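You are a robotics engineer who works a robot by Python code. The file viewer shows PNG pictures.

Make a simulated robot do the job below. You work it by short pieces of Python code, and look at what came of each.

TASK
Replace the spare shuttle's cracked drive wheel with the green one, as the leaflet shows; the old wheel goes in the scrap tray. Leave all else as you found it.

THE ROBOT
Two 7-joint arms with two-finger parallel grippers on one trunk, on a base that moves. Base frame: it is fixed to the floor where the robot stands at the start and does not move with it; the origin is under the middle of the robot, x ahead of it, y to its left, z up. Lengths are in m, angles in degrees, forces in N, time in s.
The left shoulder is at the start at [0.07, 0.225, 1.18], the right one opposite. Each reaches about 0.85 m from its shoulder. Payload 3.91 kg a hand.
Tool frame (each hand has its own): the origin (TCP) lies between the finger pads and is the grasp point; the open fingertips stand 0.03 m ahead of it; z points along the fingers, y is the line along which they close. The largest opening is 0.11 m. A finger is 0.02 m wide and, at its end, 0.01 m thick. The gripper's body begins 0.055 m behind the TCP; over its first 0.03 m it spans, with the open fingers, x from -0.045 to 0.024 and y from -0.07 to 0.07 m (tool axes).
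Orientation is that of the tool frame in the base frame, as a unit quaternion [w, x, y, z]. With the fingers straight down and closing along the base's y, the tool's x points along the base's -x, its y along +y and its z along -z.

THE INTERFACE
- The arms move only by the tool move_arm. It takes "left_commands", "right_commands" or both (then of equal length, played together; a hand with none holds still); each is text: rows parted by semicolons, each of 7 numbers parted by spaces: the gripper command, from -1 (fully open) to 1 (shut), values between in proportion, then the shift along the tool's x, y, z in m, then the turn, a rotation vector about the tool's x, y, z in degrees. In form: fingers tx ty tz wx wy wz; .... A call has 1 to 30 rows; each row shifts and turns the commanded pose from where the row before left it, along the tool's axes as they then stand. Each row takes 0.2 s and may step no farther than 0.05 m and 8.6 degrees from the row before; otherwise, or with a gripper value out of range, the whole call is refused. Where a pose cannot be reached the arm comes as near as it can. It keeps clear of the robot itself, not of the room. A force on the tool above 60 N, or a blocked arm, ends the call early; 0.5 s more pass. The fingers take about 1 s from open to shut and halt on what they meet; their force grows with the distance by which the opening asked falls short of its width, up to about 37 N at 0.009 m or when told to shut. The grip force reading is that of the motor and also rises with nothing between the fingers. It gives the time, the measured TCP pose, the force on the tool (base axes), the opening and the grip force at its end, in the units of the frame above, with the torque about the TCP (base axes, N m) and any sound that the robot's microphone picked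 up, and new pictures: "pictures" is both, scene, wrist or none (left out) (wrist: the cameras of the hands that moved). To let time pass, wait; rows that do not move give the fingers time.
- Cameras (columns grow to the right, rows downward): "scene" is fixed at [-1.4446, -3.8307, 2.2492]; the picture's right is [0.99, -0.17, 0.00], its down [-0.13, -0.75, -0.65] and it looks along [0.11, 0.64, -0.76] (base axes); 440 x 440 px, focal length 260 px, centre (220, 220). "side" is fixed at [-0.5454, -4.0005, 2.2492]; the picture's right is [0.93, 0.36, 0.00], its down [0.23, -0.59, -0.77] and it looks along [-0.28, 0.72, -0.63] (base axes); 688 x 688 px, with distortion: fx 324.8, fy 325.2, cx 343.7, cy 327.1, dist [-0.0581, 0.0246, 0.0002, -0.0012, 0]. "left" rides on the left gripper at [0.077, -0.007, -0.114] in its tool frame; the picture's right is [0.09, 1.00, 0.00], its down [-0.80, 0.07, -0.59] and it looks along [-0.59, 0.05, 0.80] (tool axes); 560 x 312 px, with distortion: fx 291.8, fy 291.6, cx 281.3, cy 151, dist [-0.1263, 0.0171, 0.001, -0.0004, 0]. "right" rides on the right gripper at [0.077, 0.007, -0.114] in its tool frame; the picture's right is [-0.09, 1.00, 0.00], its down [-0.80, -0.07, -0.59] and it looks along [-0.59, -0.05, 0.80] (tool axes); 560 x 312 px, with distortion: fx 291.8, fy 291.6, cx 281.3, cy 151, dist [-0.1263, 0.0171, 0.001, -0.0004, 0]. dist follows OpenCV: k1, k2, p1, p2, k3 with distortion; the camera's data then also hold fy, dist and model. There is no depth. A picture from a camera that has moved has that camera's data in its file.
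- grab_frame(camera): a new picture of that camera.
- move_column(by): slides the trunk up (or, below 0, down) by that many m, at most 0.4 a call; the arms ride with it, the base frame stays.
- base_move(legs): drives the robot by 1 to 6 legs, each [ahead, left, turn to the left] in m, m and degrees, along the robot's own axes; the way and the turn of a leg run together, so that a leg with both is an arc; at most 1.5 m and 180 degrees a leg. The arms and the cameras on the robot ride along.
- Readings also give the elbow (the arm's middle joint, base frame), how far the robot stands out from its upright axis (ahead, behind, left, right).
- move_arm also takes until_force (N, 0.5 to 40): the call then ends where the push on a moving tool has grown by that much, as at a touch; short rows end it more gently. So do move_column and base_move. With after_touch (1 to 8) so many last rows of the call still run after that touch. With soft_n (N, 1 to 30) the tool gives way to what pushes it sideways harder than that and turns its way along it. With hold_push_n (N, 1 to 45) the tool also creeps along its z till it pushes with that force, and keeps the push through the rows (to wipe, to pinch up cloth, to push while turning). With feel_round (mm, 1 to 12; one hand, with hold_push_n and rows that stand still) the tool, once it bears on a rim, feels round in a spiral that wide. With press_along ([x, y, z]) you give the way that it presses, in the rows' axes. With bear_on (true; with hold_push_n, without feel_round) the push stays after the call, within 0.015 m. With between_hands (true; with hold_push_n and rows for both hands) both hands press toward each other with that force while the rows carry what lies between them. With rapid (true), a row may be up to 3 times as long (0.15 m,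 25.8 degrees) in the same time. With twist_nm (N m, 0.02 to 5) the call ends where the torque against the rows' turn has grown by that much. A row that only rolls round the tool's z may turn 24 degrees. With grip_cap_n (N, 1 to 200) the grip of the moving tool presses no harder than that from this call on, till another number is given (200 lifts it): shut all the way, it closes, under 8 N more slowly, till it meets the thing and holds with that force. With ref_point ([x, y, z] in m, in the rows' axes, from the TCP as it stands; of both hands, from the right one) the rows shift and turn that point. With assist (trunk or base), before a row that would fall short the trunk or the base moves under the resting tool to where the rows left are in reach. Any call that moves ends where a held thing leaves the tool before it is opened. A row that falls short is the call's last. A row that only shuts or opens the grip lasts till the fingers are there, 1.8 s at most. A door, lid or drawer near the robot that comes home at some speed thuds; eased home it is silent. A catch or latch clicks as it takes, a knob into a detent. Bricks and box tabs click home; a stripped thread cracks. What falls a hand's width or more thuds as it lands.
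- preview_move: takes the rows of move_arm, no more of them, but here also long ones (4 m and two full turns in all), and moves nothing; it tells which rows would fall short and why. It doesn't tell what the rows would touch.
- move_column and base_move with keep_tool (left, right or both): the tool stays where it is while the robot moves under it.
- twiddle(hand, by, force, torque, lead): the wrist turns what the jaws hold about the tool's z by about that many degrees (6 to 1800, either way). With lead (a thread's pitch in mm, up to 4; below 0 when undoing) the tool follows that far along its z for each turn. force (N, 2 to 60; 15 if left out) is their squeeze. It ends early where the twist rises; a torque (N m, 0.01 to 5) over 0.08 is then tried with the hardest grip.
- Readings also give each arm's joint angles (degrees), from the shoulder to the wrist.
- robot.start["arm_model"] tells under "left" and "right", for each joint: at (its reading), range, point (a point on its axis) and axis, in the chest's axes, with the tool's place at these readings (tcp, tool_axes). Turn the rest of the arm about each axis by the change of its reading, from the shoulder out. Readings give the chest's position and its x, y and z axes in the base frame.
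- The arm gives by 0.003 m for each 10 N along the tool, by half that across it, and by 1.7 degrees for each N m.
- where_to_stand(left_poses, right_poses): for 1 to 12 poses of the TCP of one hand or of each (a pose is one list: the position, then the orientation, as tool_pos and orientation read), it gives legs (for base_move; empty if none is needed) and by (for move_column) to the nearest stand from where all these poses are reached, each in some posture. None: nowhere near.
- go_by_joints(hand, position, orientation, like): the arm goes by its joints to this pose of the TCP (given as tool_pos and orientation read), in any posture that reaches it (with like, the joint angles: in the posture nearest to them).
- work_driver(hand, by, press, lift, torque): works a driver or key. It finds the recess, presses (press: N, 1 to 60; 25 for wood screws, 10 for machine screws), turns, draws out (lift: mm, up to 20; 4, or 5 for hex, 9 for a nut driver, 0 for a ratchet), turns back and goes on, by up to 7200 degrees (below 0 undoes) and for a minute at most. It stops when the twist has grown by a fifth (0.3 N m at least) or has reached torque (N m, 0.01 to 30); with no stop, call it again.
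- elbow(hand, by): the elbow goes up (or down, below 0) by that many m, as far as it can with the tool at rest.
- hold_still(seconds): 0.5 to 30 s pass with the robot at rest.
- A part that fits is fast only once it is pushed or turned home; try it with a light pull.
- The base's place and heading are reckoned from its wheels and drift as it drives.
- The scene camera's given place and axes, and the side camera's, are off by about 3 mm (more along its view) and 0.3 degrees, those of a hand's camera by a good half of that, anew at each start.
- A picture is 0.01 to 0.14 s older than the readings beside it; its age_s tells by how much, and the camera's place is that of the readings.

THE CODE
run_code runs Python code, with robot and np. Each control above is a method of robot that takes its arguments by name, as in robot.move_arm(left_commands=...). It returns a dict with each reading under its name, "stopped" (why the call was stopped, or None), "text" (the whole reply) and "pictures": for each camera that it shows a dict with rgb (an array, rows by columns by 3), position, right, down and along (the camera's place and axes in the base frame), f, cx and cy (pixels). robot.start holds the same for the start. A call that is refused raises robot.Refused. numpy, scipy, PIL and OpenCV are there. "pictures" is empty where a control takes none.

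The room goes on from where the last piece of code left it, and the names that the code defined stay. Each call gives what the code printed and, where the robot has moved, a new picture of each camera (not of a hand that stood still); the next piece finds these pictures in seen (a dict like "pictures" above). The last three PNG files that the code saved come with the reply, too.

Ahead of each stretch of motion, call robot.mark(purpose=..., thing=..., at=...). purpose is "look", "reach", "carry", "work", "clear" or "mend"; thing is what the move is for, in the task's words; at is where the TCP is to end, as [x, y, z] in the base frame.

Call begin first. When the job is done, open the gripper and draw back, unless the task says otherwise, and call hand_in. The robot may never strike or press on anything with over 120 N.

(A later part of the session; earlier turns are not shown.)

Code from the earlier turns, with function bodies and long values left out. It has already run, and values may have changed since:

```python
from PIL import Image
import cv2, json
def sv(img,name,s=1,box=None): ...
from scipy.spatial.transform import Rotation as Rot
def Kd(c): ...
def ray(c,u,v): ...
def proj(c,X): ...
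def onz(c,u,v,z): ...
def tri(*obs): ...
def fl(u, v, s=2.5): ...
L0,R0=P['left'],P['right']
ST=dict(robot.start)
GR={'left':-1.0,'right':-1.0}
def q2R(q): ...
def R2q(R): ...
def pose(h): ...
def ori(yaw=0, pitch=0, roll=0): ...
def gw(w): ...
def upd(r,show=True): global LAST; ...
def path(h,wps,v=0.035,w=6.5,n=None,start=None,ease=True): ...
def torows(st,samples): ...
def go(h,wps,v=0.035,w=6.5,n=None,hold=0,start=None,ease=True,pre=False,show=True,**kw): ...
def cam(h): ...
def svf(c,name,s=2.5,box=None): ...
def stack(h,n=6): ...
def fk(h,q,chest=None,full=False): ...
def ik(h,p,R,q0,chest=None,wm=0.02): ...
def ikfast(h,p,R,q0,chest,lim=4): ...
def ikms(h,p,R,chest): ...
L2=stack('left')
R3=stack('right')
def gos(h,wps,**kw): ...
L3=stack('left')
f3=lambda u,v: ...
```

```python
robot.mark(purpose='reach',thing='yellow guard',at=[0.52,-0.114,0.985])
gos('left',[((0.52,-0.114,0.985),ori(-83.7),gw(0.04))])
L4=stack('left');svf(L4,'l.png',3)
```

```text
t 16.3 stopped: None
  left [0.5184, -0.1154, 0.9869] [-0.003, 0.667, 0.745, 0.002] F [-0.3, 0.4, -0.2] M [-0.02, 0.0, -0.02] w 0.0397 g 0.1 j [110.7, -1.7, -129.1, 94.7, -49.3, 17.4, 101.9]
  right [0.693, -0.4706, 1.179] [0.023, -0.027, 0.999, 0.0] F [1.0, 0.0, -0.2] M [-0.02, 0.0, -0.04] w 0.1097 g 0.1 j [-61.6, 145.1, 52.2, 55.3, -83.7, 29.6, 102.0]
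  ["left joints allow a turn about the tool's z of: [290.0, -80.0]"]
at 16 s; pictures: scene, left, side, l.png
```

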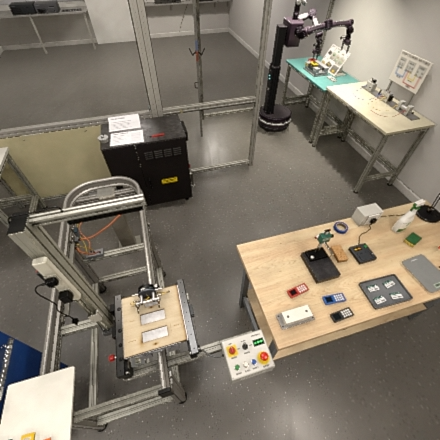

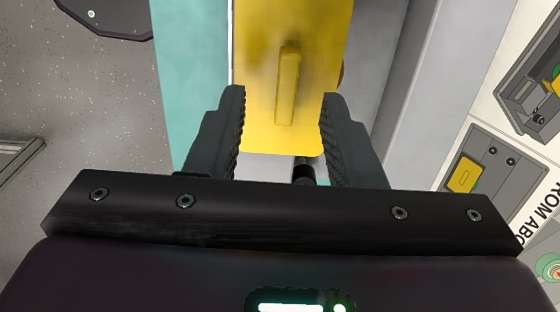

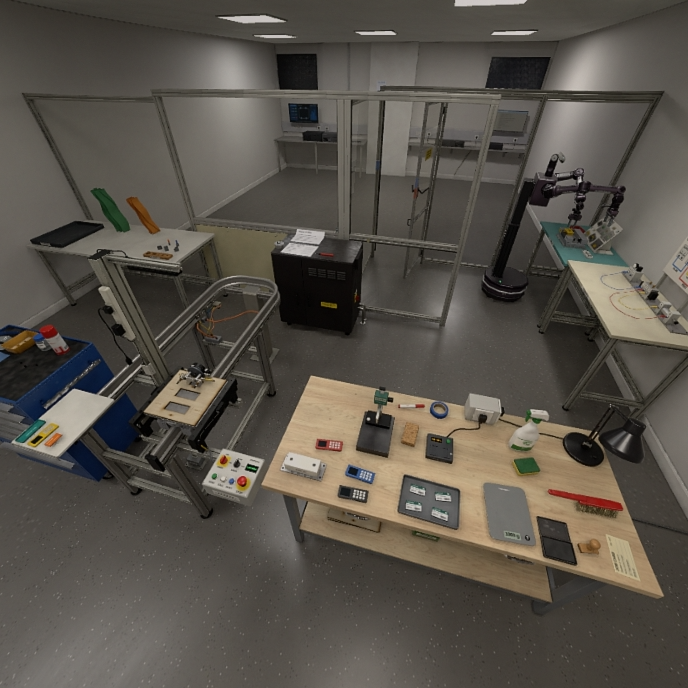

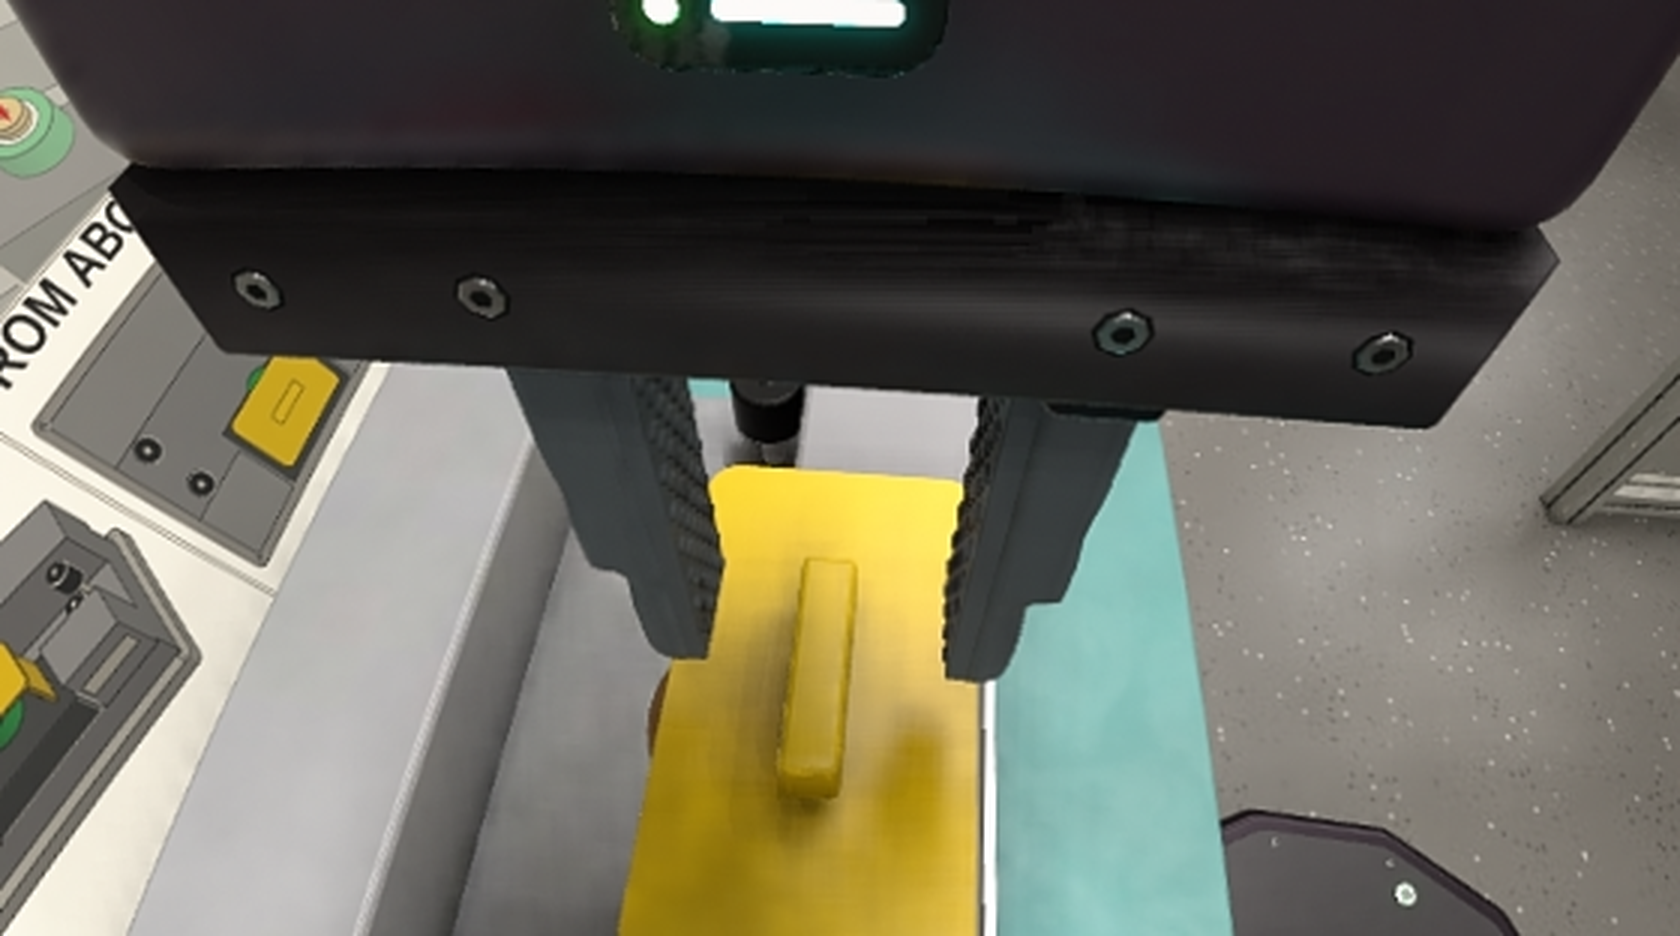

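```python
def camR(c): return np.array([c['right'],c['down'],c['along']],float).T
MOUNT={}
for h,c in (('left',L0),('right',R0)):
    p=np.array(robot.start[h+'_tool_pos']);R=q2R(robot.start[h+'_orientation'])
    MOUNT[h]=(R.inv().apply(np.array(c['position'])-p),R.inv().as_matrix()@camR(c));print(MOUNT[h])
def tcp_of(c,h):
    R=Rot.from_matrix(camR(c)@MOUNT[h][1].T);return np.array(c['position'])-R.apply(MOUNT[h][0]),R
for c in(L2,L3,L4):
    p,R=tcp_of(c,'left');print(p,np.array(R2q(R)))
g=robot.grab_frame(camera='left');print(g.keys())
H=[]
for a,b in (((763,676),(780,768)),((910,579),(803,560)),((935,605),(856,562)),((786,706),(839,771))):
    X,e=tri((L3,*f3(*a)),(L4,*f3(*b)));print(X,e);H.append(X)
print(np.mean(H,0))
print('handle base',tri((L3,*f3(790,727)),(L4,*f3(836,798))))
print('guard far corner',tri((L3,*f3(935,493)),(L4,*f3(720,469))))
def toolcam(h):
    c=dict(L0 if h=='left' else R0);c['position']=MOUNT[h][0];c['right'],c['down'],c['along']=MOUNT[h][1].T;return c
TL,TR=toolcam('left'),toolcam('right')
print('tips',[onz(TL,*f3(*p),0.03) for p in((707,659),(946,678),(724,565),(945,585))])
```

```text
(array([ 0.0767, -0.0058, -0.1141]), array([[ 0.0853, -0.8015, -0.5918],
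       [ 0.9964,  0.0704,  0.0483],
       [ 0.0029, -0.5939,  0.8046]]))
(array([ 0.0781,  0.007 , -0.1144]), array([[-0.0873, -0.802 , -0.5909],
       [ 0.9962, -0.0702, -0.052 ],
       [ 0.0003, -0.5932,  0.8051]]))
[0.6319 0.0458 1.2064] [-0.0003 -0.0007  1.      0.0033]
[ 0.5    -0.0973  1.0295] [0.0023 0.3    0.9539 0.0002]
[ 0.5178 -0.1131  0.9879] [-0.0016  0.666   0.7459  0.0036]
dict_keys(['stopped', 'text', 'taken', 'pictures'])
[ 0.5246 -0.0898  0.9302] [0.0001, 0.0001]
[ 0.5312 -0.1399  0.9273] [0.0003, 0.0003]
[ 0.5187 -0.1395  0.9316] [0.0005, 0.0005]
[ 0.5128 -0.0904  0.934 ] [0.0, 0.0]
[ 0.5218 -0.1149  0.9308]
handle base (array([ 0.5135, -0.0907,  0.9158]), [0.0006, 0.0006])
guard far corner (array([ 0.561 , -0.1703,  0.9137]), [0.0005, 0.0005])
tips [array([0.0122, 0.0221, 0.03  ]), array([ 0.0122, -0.0206,  0.03  ]), array([-0.0075,  0.0221,  0.03  ]), array([-0.0068, -0.0201,  0.03  ])]
at 16 s; pictures: none, as the robot has not moved
```

```python
for c in (LAST['pictures']['left'],L4,cam('left'),seen['left']):
    p,R=tcp_of(c,'left');print(c['position'],p,np.array(R2q(R)),c['age_s'])
print(g['text'],g['taken'])
a=LAST['pictures']['left']['rgb'];b=L4['rgb']
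ga=cv2.cvtColor(a,cv2.COLOR_RGB2GRAY).astype(np.float32)[0:160,240:320];gb=cv2.cvtColor(b,cv2.COLOR_RGB2GRAY).astype(np.float32)[0:160,240:320]
print(cv2.phaseCorrelate(ga,gb))
```

```text
[ 0.5031 -0.0384  1.1025] [ 0.5178 -0.1131  0.9879] [-0.0016  0.666   0.7459  0.0036] 0.053
[ 0.5031 -0.0384  1.1025] [ 0.5178 -0.1131  0.9879] [-0.0016  0.666   0.7459  0.0036] 0.053
[ 0.5031 -0.0384  1.1025] [ 0.5178 -0.1131  0.9879] [-0.0016  0.666   0.7459  0.0036] 0.053
[ 0.5031 -0.0384  1.1025] [ 0.5178 -0.1131  0.9879] [-0.0016  0.666   0.7459  0.0036] 0.053
taken 
((-0.004362652956643842, 0.02665645850284193), 0.9921359331905841)
at 16 s; pictures: none, as the robot has not moved
```

```python
for h,s in(('left',-1),('right',1)):
    MOUNT[h]=(np.array([0.077,0.007*s,-0.114]),MOUNT[h][1])
TL,TR=toolcam('left'),toolcam('right')
def crop(c,box,s,name,grid=10,marks=None):
    """box in flipped picture px; draws ticks in flipped px coordinates"""
    from PIL import ImageDraw
    im=Image.fromarray(c['rgb'][::-1,::-1].copy()).crop(box);im=im.resize((im.width*s,im.height*s),Image.BICUBIC)
    d=ImageDraw.Draw(im)
    if marks is not None:
        for u,v in marks:
            x=(559-u-box[0]+0.5)*s;y=(311-v-box[1]+0.5)*s;d.ellipse((x-2,y-2,x+2,y+2),fill=(255,0,0))
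    if name: im.save(name)
    return im
def cp(box,s,u,v): return fl(u+box[0]*s,v+box[1]*s,s)
for a,b,w in ((fl(431,533),fl(958,575),0.1098),(f3(622,650),f3(1037,683),0.0701),(f3(707,659),f3(946,678),0.0397)):
    A,B=onz(TL,*a,0.03),onz(TL,*b,0.03);print(A,B,A[1]-B[1],w,(A+B)/2)
crop(L4,(200,170,350,245),10,'a.png')
```

```text
[0.0123 0.0565 0.03  ] [ 0.0123 -0.0581  0.03  ] 0.11464230348694326 0.1098 [ 0.0123 -0.0008  0.03  ]
[0.0123 0.0366 0.03  ] [ 0.0122 -0.0379  0.03  ] 0.0745115700982405 0.0701 [ 0.0123 -0.0006  0.03  ]
[0.0126 0.0209 0.03  ] [ 0.0125 -0.0217  0.03  ] 0.04267485311935772 0.0397 [ 0.0125 -0.0004  0.03  ]
at 16 s; pictures: a.png
```

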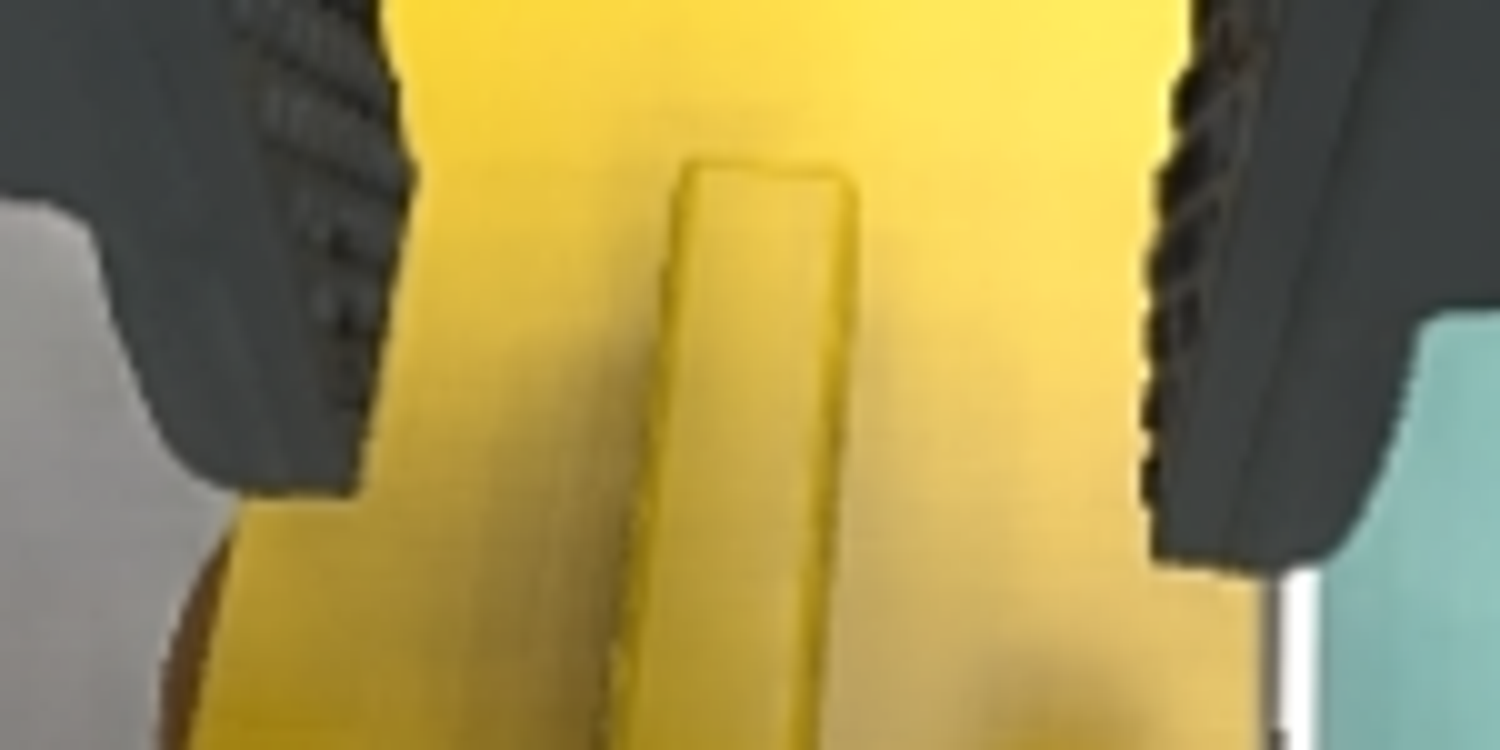

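```python
BIAS={'left':np.array([0.003,-0.0005,0.0]),'right':np.zeros(3)}
pts=np.array([onz(TL,*f3(*p),0.056) for p in((780,768),(803,560),(856,562),(839,771))]);print(pts,pts.mean(0))
d=pts.mean(0)-BIAS['left'];p,R=pose('left');t=p+R.apply(d);print(t)
t[2]=0.949
robot.mark(purpose='reach',thing='yellow guard',at=t.round(3).tolist())
gos('left',[(t,ori(-83.7),gw(0.024))],v=0.012,until_force=8)
```

```text
[[ 0.0228  0.0078  0.056 ]
 [-0.0252  0.0083  0.056 ]
 [-0.0258 -0.0037  0.056 ]
 [ 0.0224 -0.0038  0.056 ]] [-0.0014  0.0022  0.056 ]
[ 0.5214 -0.1191  0.9309]
t 18.4 stopped: None
  left [0.5223, -0.1181, 0.949] [0.003, 0.667, 0.745, 0.0] F [-0.5, 0.9, 1.2] M [-0.03, -0.01, 0.02] w 0.0234 g 0.1 j [103.9, -2.6, -130.4, 90.2, -48.6, 13.2, 99.4]
  right [0.6925, -0.4708, 1.1787] [0.023, -0.026, 0.999, -0.001] F [0.4, 0.0, -0.3] M [0.02, -0.02, 0.01] w 0.1097 g 0.0 j [-61.8, 144.9, 52.3, 55.6, -83.4, 29.4, 102.3]
  ["left joints allow a turn about the tool's z of: [280.0, -90.0]"]
at 18 s; pictures: scene, left, side
```

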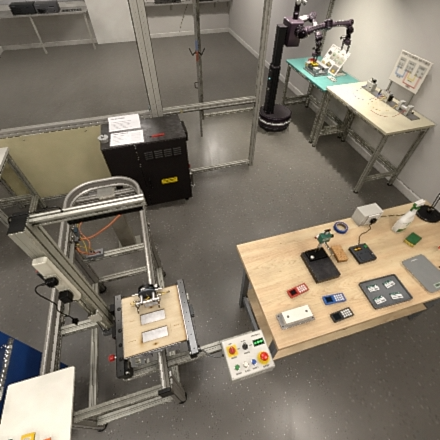

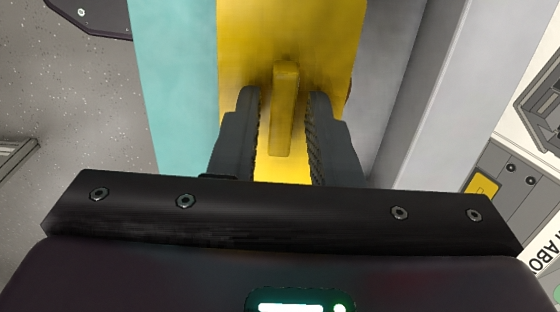

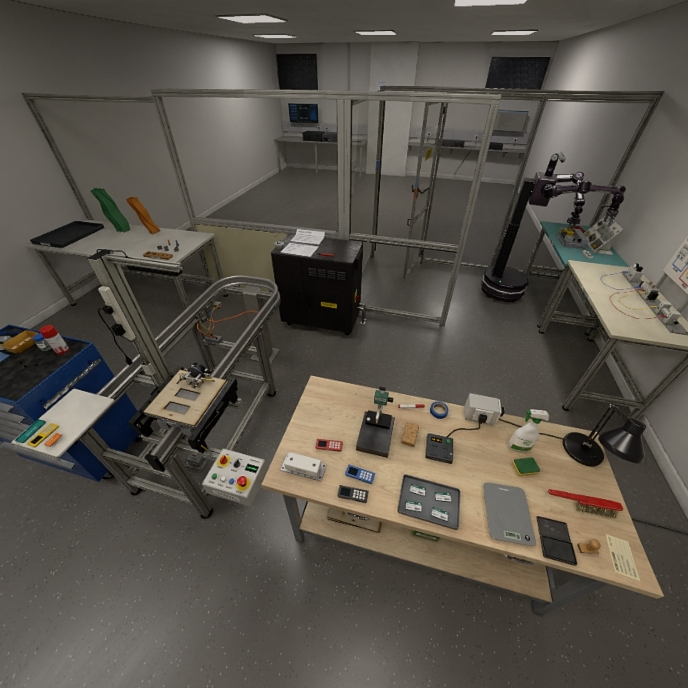

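```python
def grip(h,g,hold=0,**kw):
    kw.setdefault('pictures','wrist')
    r=robot.move_arm(**{h+'_commands':';'.join(['%.4f 0 0 0 0 0 0'%g]*(1+hold))},**kw);GR[h]=g;return upd(r)
L5=stack('left')
grip('left',1.0,hold=2)
L6=stack('left');GUARD_SEAT=pose('left');GUARD_J=ST['left_joint angles'];print(tcp_of(L6,'left')[0])
svf(L6,'l.png',3)
```

```text
t 19.6 stopped: None
  left [0.522, -0.1175, 0.9501] [0.003, 0.667, 0.745, -0.001] F [-1.0, 0.2, 0.3] M [-0.04, 0.0, 0.01] w 0.011 g 36.8 j [103.9, -2.5, -130.3, 90.4, -48.6, 13.3, 99.4]
  right [0.6925, -0.4708, 1.1787] [0.024, -0.027, 0.999, 0.0] F [0.6, -0.9, 0.4] M [-0.01, -0.05, -0.03] w 0.1097 g 0.1 j [-61.8, 145.0, 52.3, 55.6, -83.4, 29.4, 102.2]
  ["left joints allow a turn about the tool's z of: [280.0, -90.0]"]
[ 0.5223 -0.1157  0.9493]
at 20 s; pictures: scene, left, side, l.png
```

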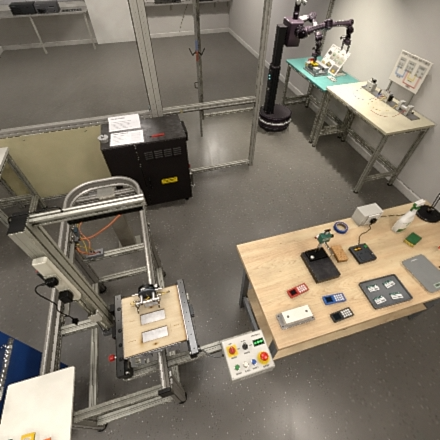

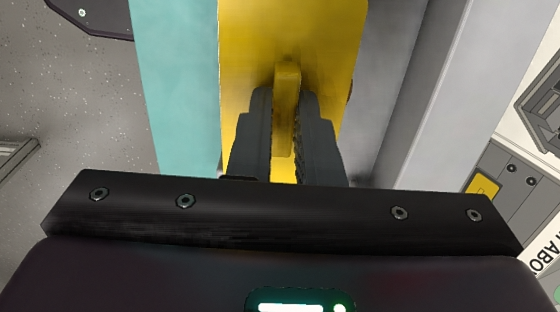

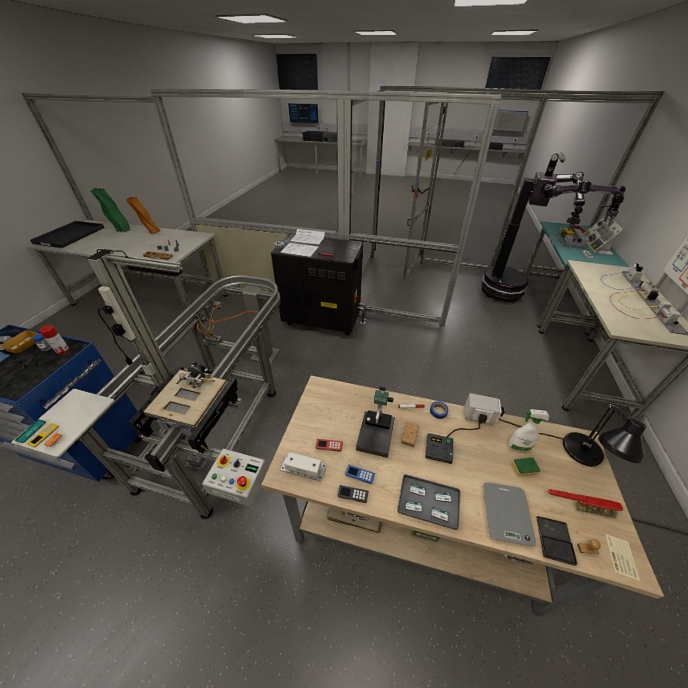

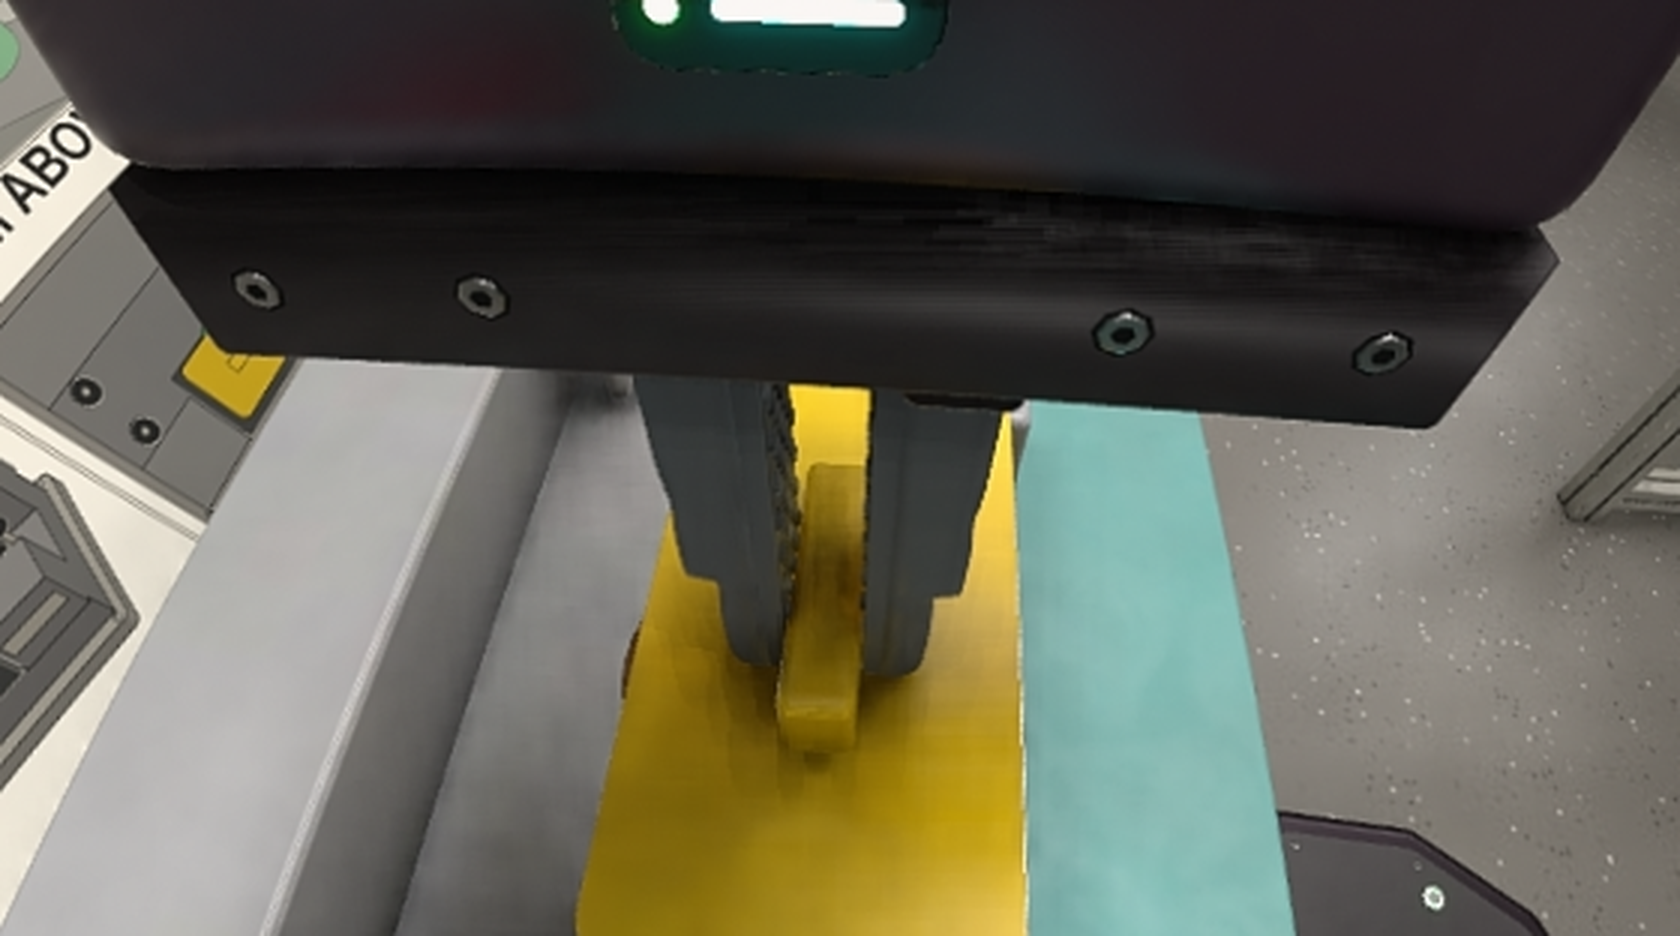

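```python
p,R=pose('left')
robot.mark(purpose='work',thing='yellow guard (pull off its pins)',at=(p+[0,0,0.022]).round(3).tolist())
gos('left',[(p+[0,0,0.022],R,None)],v=0.005,until_force=30,ease=False)
L7=stack('left');svf(L7,'l.png',3)
```

```text
t 21.1 stopped: None
  left [0.5223, -0.1172, 0.9718] [0.003, 0.667, 0.745, 0.0] F [0.0, 0.3, 0.1] M [0.02, -0.02, 0.0] w 0.011 g 37.3 j [106.5, -1.3, -128.4, 92.1, -50.4, 14.7, 99.6]
  right [0.6923, -0.4708, 1.1788] [0.024, -0.027, 0.999, 0.0] F [-0.3, -0.5, -0.8] M [0.03, -0.04, 0.01] w 0.1097 g 0.1 j [-61.8, 144.9, 52.3, 55.6, -83.4, 29.4, 102.3]
  ["left joints allow a turn about the tool's z of: [280.0, -90.0]", 'heard: pop']
at 21 s; pictures: scene, left, side, l.png
```

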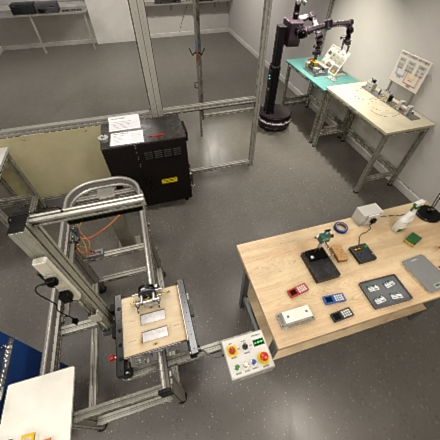

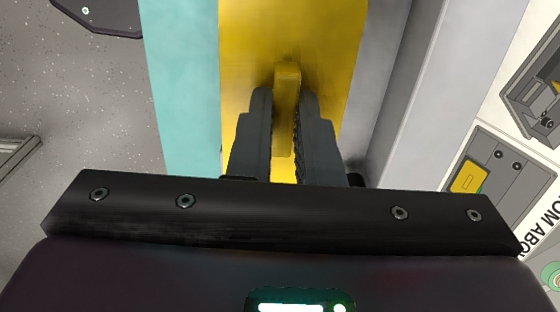

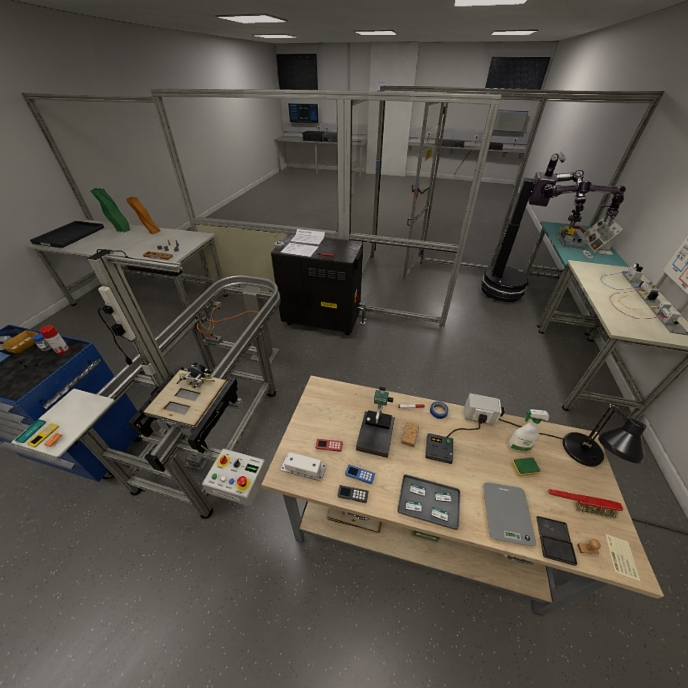

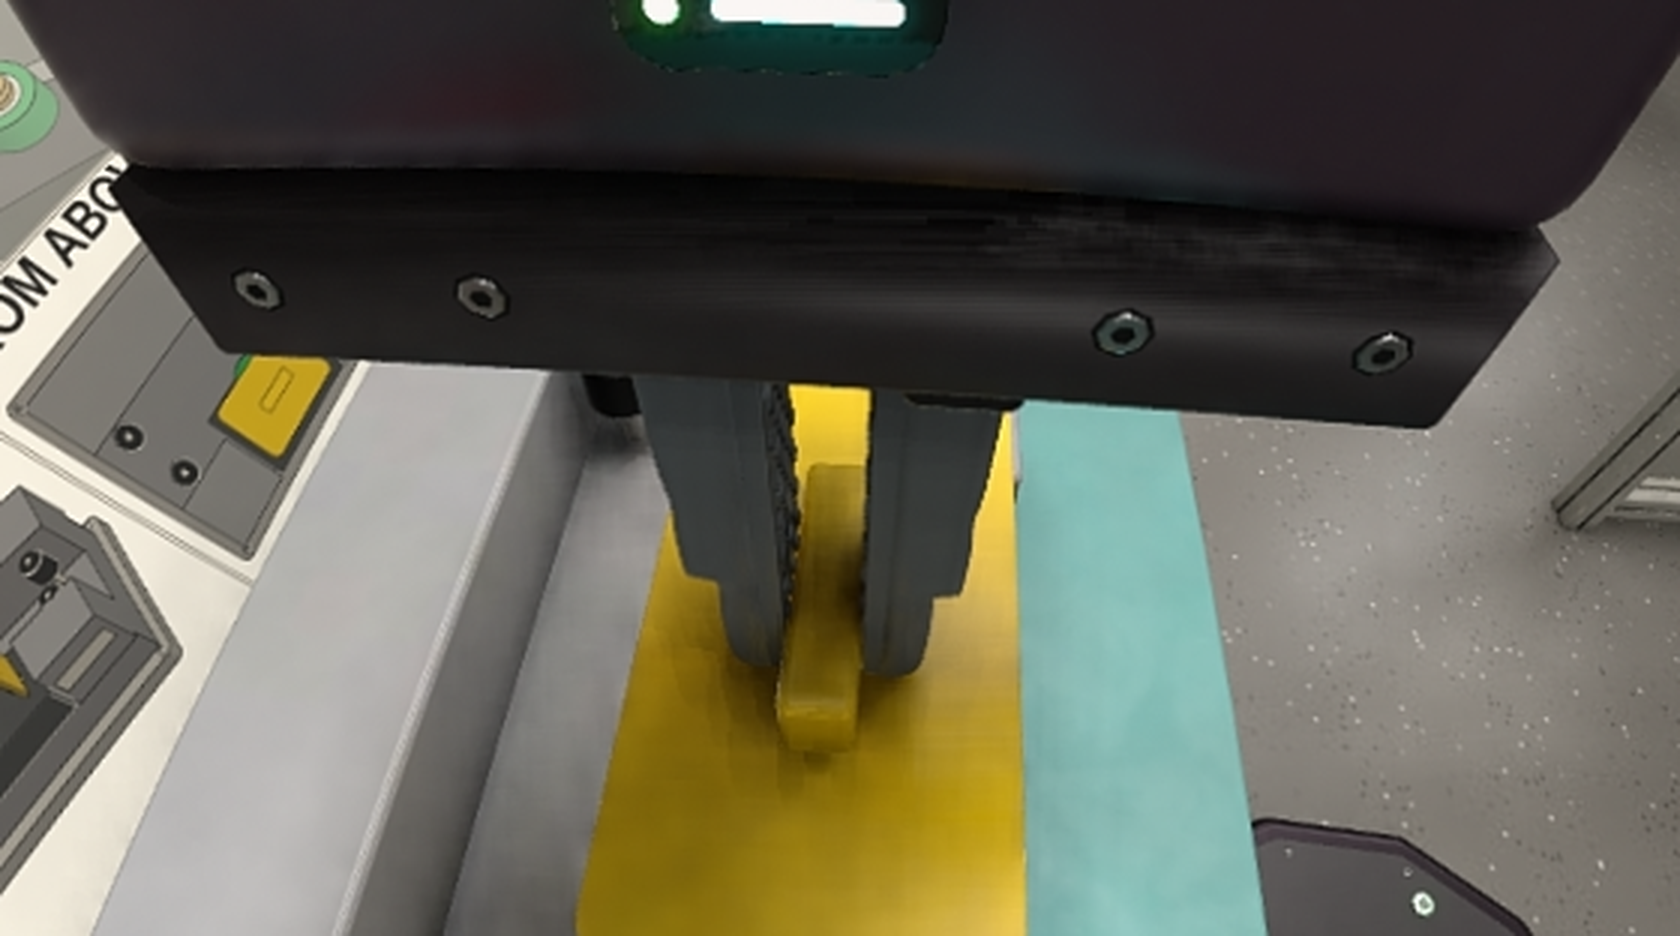

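```python
p,R=pose('left')
PARK=np.array([0.525,0.262,0.905])
robot.mark(purpose='carry',thing='yellow guard',at=[0.525,0.262,0.875])
gos('left',[(p+[0,0,0.035],R,None),((0.522,-0.03,1.02),R,None),((0.524,0.2,0.985),R,None),(PARK,ori(-83.7),None)],v=0.03)
L8=stack('left',3);svf(L8,'l.png',2)
```

```text
t 26.1 stopped: None
  left [0.5252, 0.2622, 0.9032] [0.0, 0.666, 0.746, 0.002] F [0.6, 0.2, -0.6] M [0.01, 0.0, -0.03] w 0.011 g 36.7 j [92.8, 60.6, -124.8, 96.0, -57.5, -2.1, 40.9]
  right [0.6913, -0.4691, 1.1792] [0.024, -0.027, 0.999, -0.001] F [0.0, -0.2, -0.3] M [-0.03, 0.03, 0.01] w 0.1097 g 0.0 j [-61.5, 145.3, 52.0, 54.9, -84.0, 29.9, 101.6]
  ["left joints allow a turn about the tool's z of: [220.0, -140.0]"]
at 26 s; pictures: scene, left, side, l.png
```

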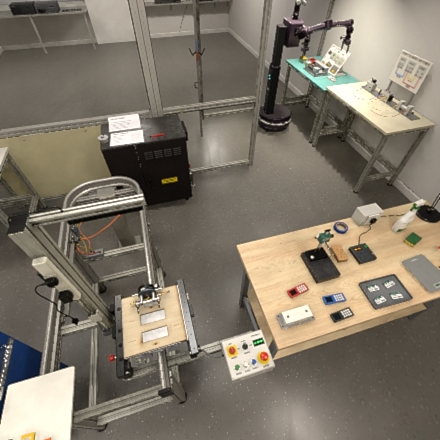

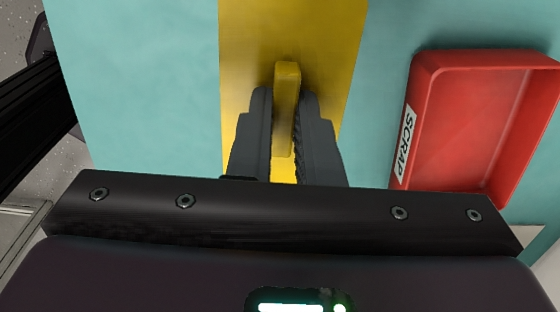

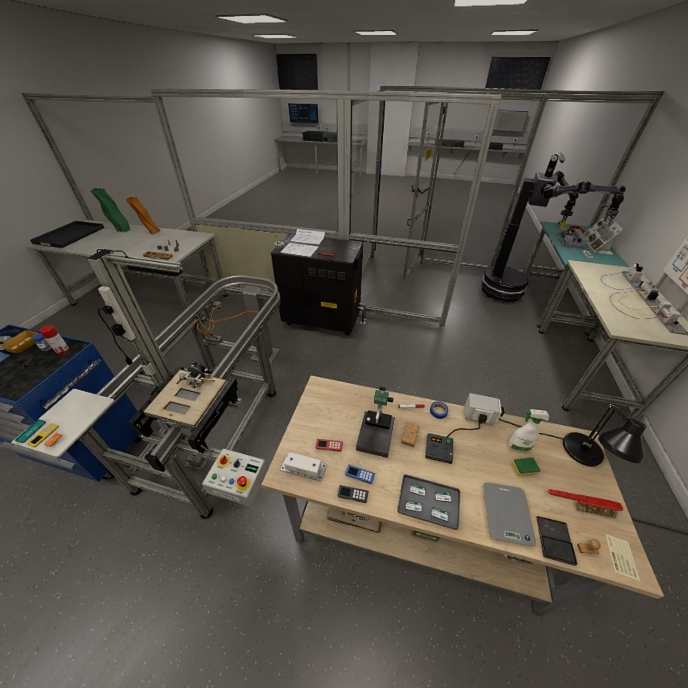

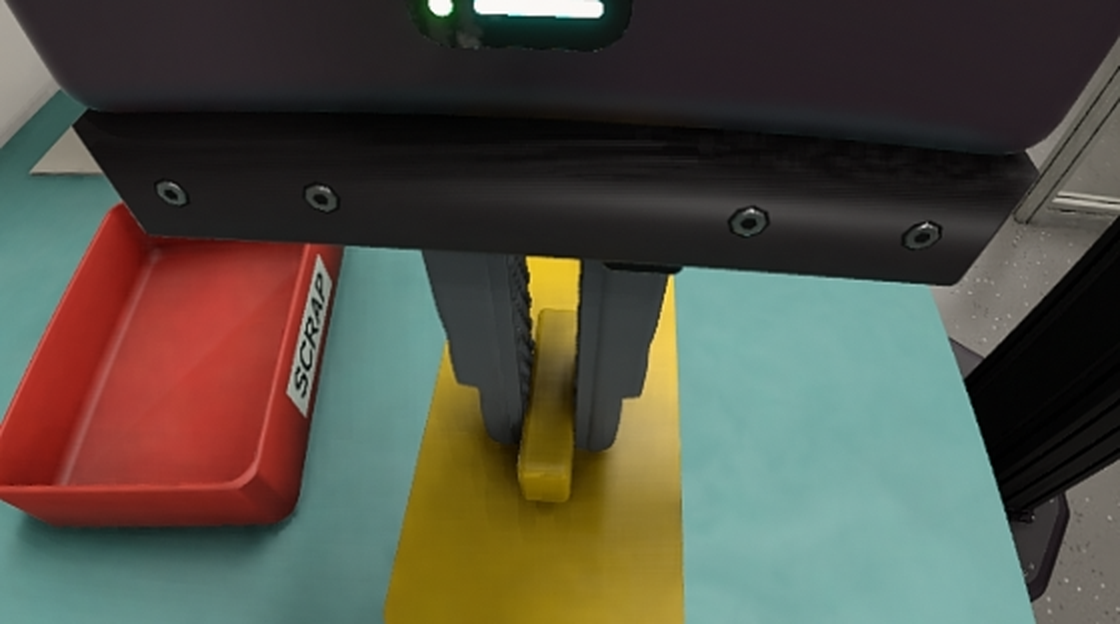

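```python
p,R=pose('left')
gos('left',[(p+[0,0,-0.048],R,None)],v=0.004,until_force=3,ease=False)
```

```text
t 28.9 stopped: stopped in row 11 (left hand): the force on the tool changed by as much as was asked; the commanded pose now lies on the row's line, as far along as the tool got
  left [0.5243, 0.2616, 0.87] [0.0, 0.666, 0.746, 0.001] F [0.2, 0.0, 0.2] M [-0.02, -0.02, -0.02] w 0.011 g 37.2 j [87.6, 58.0, -124.9, 92.0, -52.9, -2.7, 40.1]
  right [0.6913, -0.4691, 1.179] [0.022, -0.027, 0.999, -0.001] F [-0.1, 0.0, -0.2] M [0.0, 0.0, 0.02] w 0.1097 g 0.1 j [-61.5, 145.4, 52.0, 54.8, -84.0, 29.9, 101.6]
  ["left joints allow a turn about the tool's z of: [220.0, -140.0]", "stopped in row 11 (left hand): the force on the tool changed by as much as was asked; the commanded pose now lies on the row's line, as far along as the tool got"]
at 29 s; pictures: scene, left, side
```

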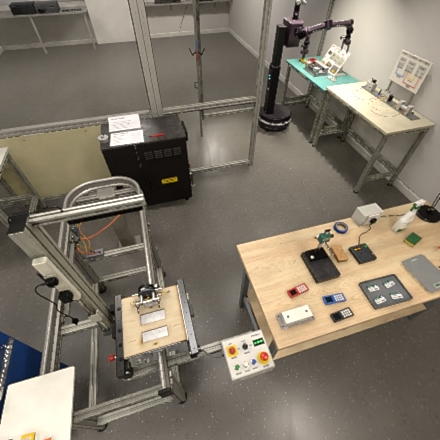

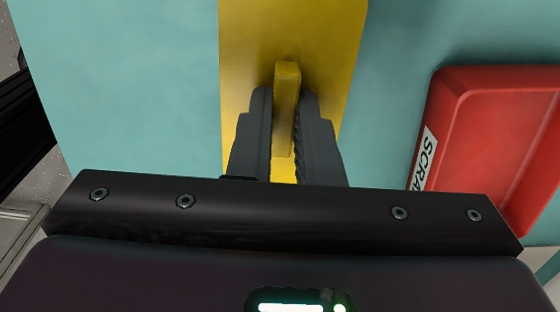

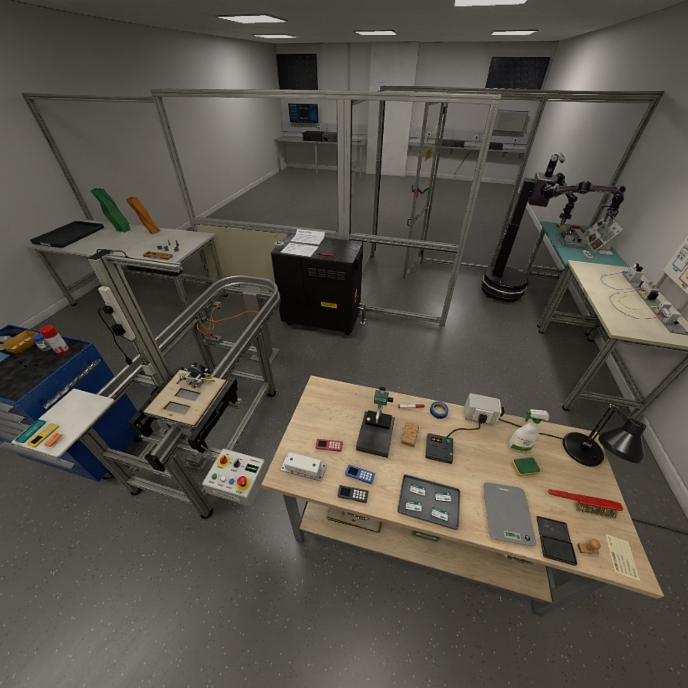

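```python
GUARD_PARK=pose('left');p,R=GUARD_PARK
robot.mark(purpose='clear',thing='yellow guard',at=[0.52,-0.04,1.07])
grip('left',gw(0.032))
L9=stack('left',3)
gos('left',[(p+[0,0,0.04],R,None),((0.523,0.18,1.0),ori(-75),gw(0.045)),((0.52,-0.04,1.07),ori(-55),gw(0.06))],v=0.035)
L10=stack('left');svf(L10,'l.png',3)
```

```text
t 30.2 stopped: None
  left [0.5239, 0.262, 0.8691] [0.0, 0.666, 0.746, 0.0] F [0.5, 0.2, -0.1] M [-0.01, 0.01, -0.02] w 0.0318 g 0.0 j [87.5, 58.1, -124.9, 92.0, -52.8, -2.7, 40.0]
  right [0.6912, -0.4693, 1.1792] [0.024, -0.027, 0.999, 0.0] F [-0.1, 0.5, -0.7] M [-0.01, 0.0, -0.01] w 0.1097 g 0.0 j [-61.5, 145.3, 52.1, 54.9, -84.0, 29.9, 101.6]
  ["left joints allow a turn about the tool's z of: [220.0, -140.0]"]
t 34.4 stopped: None
  left [0.5191, -0.043, 1.0726] [-0.001, 0.463, 0.886, 0.001] F [0.1, -0.1, 0.3] M [0.0, 0.04, 0.01] w 0.0599 g 0.1 j [109.9, 20.5, -110.7, 105.4, -72.1, 14.2, 118.7]
  right [0.6917, -0.4707, 1.1794] [0.024, -0.027, 0.999, 0.0] F [-0.1, -0.1, 1.2] M [-0.02, 0.01, -0.01] w 0.1097 g 0.0 j [-61.4, 145.3, 52.1, 54.9, -84.1, 29.9, 101.6]
  ["left joints allow a turn about the tool's z of: [310.0, -50.0]"]
at 34 s; pictures: scene, left, side, l.png
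```

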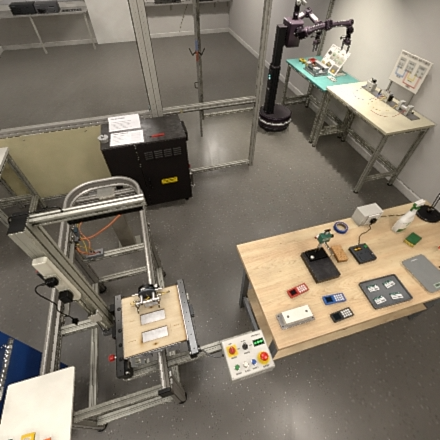

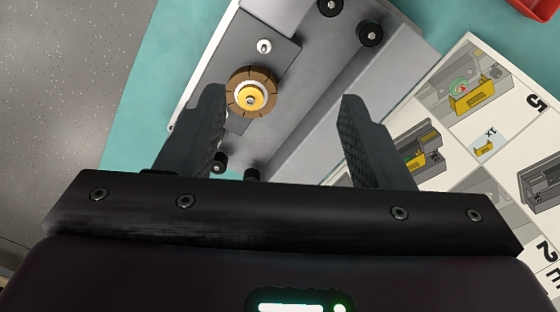

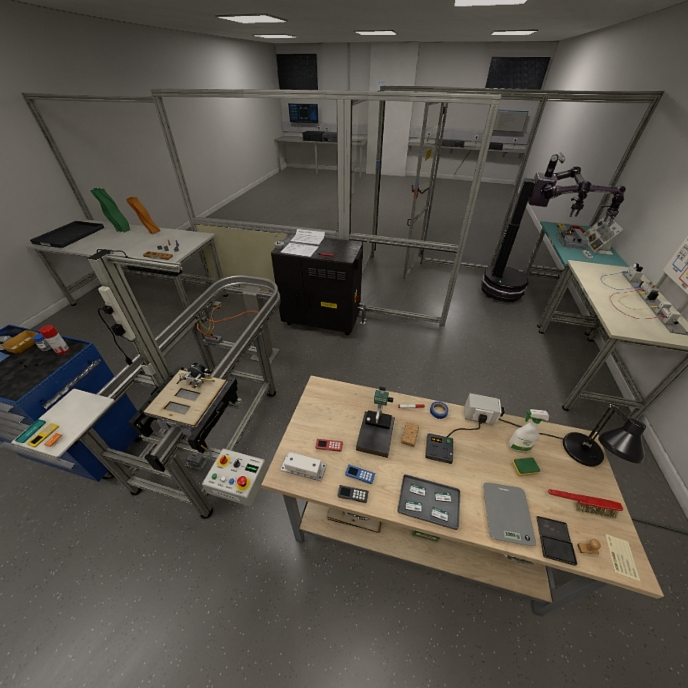

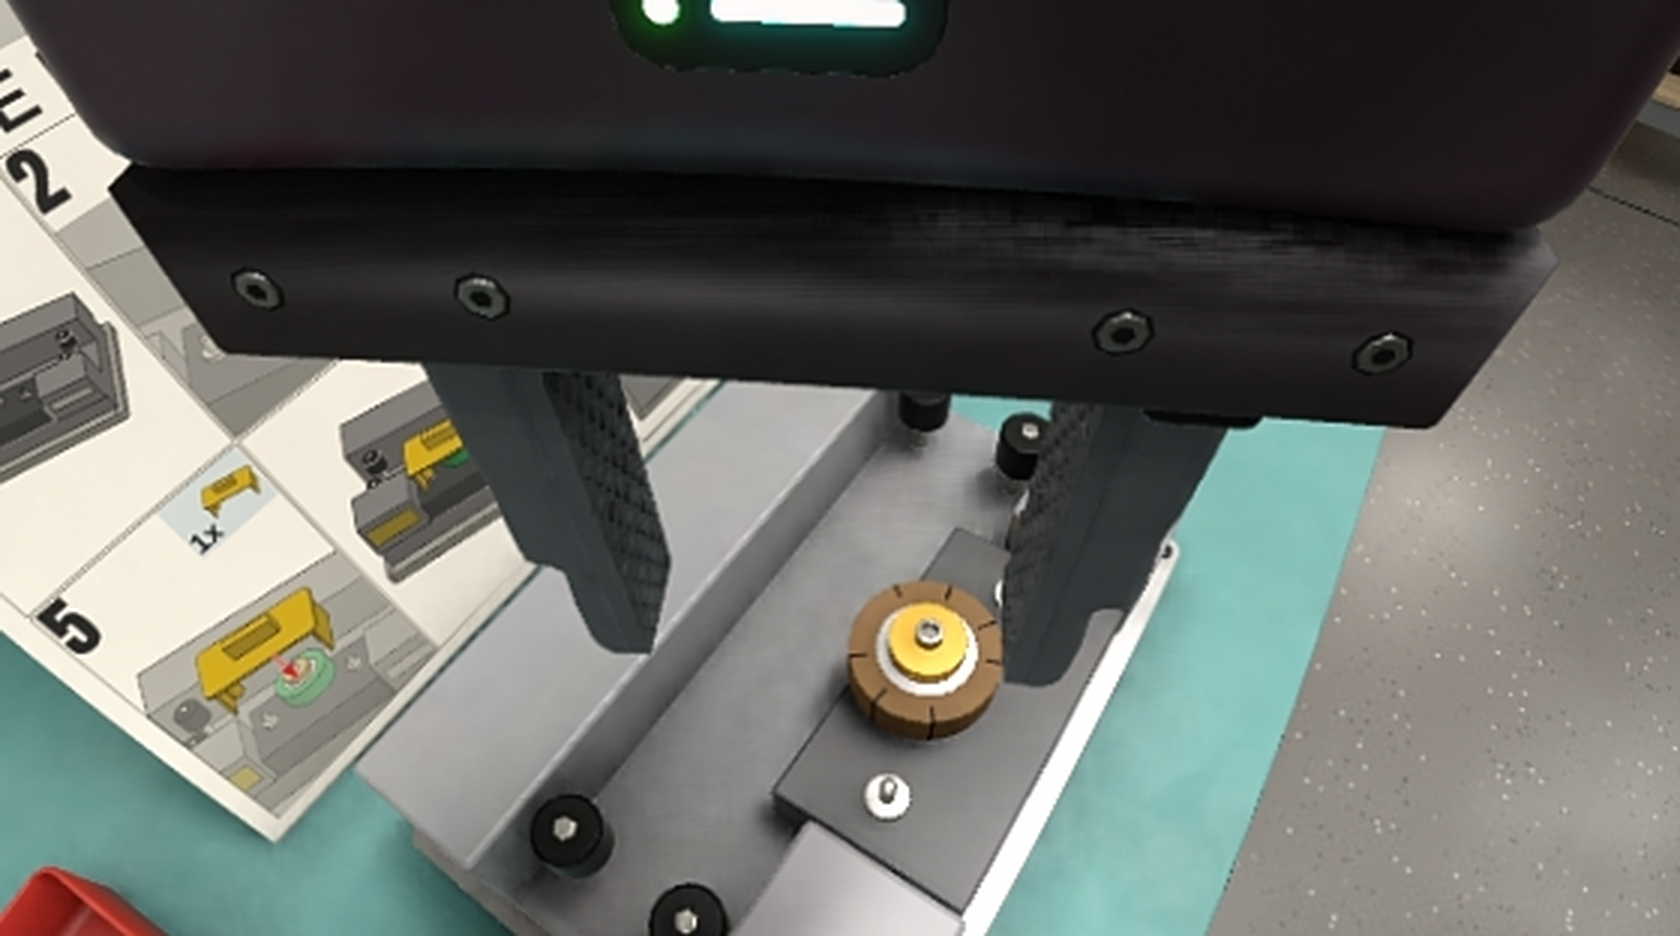

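```python
crop(L10,(270,180,350,280),12,'a.png')
for z in(0.90,0.91): print(onz(L10,*f3(929,629),z))
print('wheel dia',np.linalg.norm(onz(L10,*f3(849,652),0.895)-onz(L10,*f3(1004,652),0.895)),'washer',np.linalg.norm(onz(L10,*f3(889,638),0.90)-onz(L10,*f3(966,638),0.90)))
ch=ST['chest position'];print(ch)
def show(h,n,p,R,ch=None):
    ch=ST['chest position'] if ch is None else ch
    s=1
    u=[]
    seeds=([70,30,70,70,30,0,0],[70,30,-70,70,-30,0,0],[80,30,110,70,70,0,-60],[80,30,-110,70,-70,0,150],[80,30,-110,70,-70,0,30],[30,10,10,70,0,-90,80],[30,10,-10,70,0,-90,-30],[20,20,-20,90,0,0,0],[20,40,-40,90,-50,-20,60])
    for q0 in seeds:
        q,e=ikfast(h,p,R,q0,ch)
        if e<0.002 and all(np.abs(q-x).max()>25 for x in u):u.append(q)
    print(h,n)
    for q in u: print('    ',q.astype(int),'elbow',fk(h,q,ch,True)[2][3].round(2))
show('right','keyhover',(0.68,-0.43,1.0),ori(-84))
show('right','keyhover2',(0.64,-0.43,1.1),ori(-40))
show('right','key',(0.68,-0.43,0.85),ori(-84))
show('right','present',(0.58,-0.16,1.06),ori(35,90))
show('right','screw',(0.535,-0.115,0.93),ori(20))
show('right','hole',(0.685,-0.34,0.85),ori(6))
show('left','take',(0.60,-0.14,1.11),ori(-55))
```

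```text
[ 0.5338 -0.1176  0.9   ]
[ 0.5316 -0.113   0.91  ]
wheel dia 0.05663982389345011 washer 0.027909024484423645
[0.0891, -0.0913, 1.326]
right keyhover
     [ 96 -12 118  59  70  18 -56] elbow [ 0.45 -0.27  1.35]
     [ 101   34 -128   61  -65   23 -157] elbow [ 0.41 -0.47  1.36]
     [  35    7    9   73    2 -109   70] elbow [ 0.34 -0.36  1.09]
     [  36   11    0   71   28 -110   51] elbow [ 0.34 -0.37  1.1 ]
right keyhover2
     [ 115  -16  125   80   68   28 -112] elbow [ 0.42 -0.25  1.44]
     [ 112   45 -120   76  -80   18  159] elbow [ 0.37 -0.52  1.4 ]
right key
     [ 61  -3  60  24  71 -35 -13] elbow [ 0.42 -0.32  1.19]
     [  80   25 -131   41  -50   25 -157] elbow [ 0.43 -0.43  1.26]
     [ 71  -2 103  28  67   2 -35] elbow [ 0.44 -0.33  1.22]
     [ 46  21 -12  32 -63 -64 138] elbow [ 0.37 -0.42  1.14]
     [ 32   7  11  53  -4 -86  76] elbow [ 0.33 -0.36  1.08]
     [ 39   1  12  45  43 -81  32] elbow [ 0.36 -0.33  1.11]
right present
     [-17  17 -12 117 -17  -2  14] elbow [ 0.09 -0.4   1.04]
     [ 10  51 -56 116  24  -3  37] elbow [ 0.2  -0.54  1.13]
     [ 38  56 -91 115  41  -8  47] elbow [ 0.27 -0.55  1.18]
right screw
     [  82   15 -105   86  -73   -7  141] elbow [ 0.45 -0.38  1.28]
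     [  10   -6  -26   95   -4 -107   11] elbow [ 0.22 -0.28  1.04]
right hole
     [ 37  -5   3  47  44 -82 -50] elbow [ 0.35 -0.29  1.1 ]
     [ 55  17 -42  29 -71 -44  74] elbow [ 0.4  -0.39  1.17]
     [  69  -14   94   33   68   -3 -115] elbow [ 0.43 -0.26  1.22]
     [ 69  19 -95  33 -68  -1  99] elbow [ 0.42 -0.4   1.22]
     [ 37   8   0  47 -46 -81  35] elbow [ 0.35 -0.36  1.1 ]
     [ 31   1   2  55   7 -87 -15] elbow [ 0.33 -0.32  1.08]
left take
     [ 113   -4 -116   71  -71   31  110] elbow [0.43 0.09 1.43]
at 34 s; pictures: a.png
```

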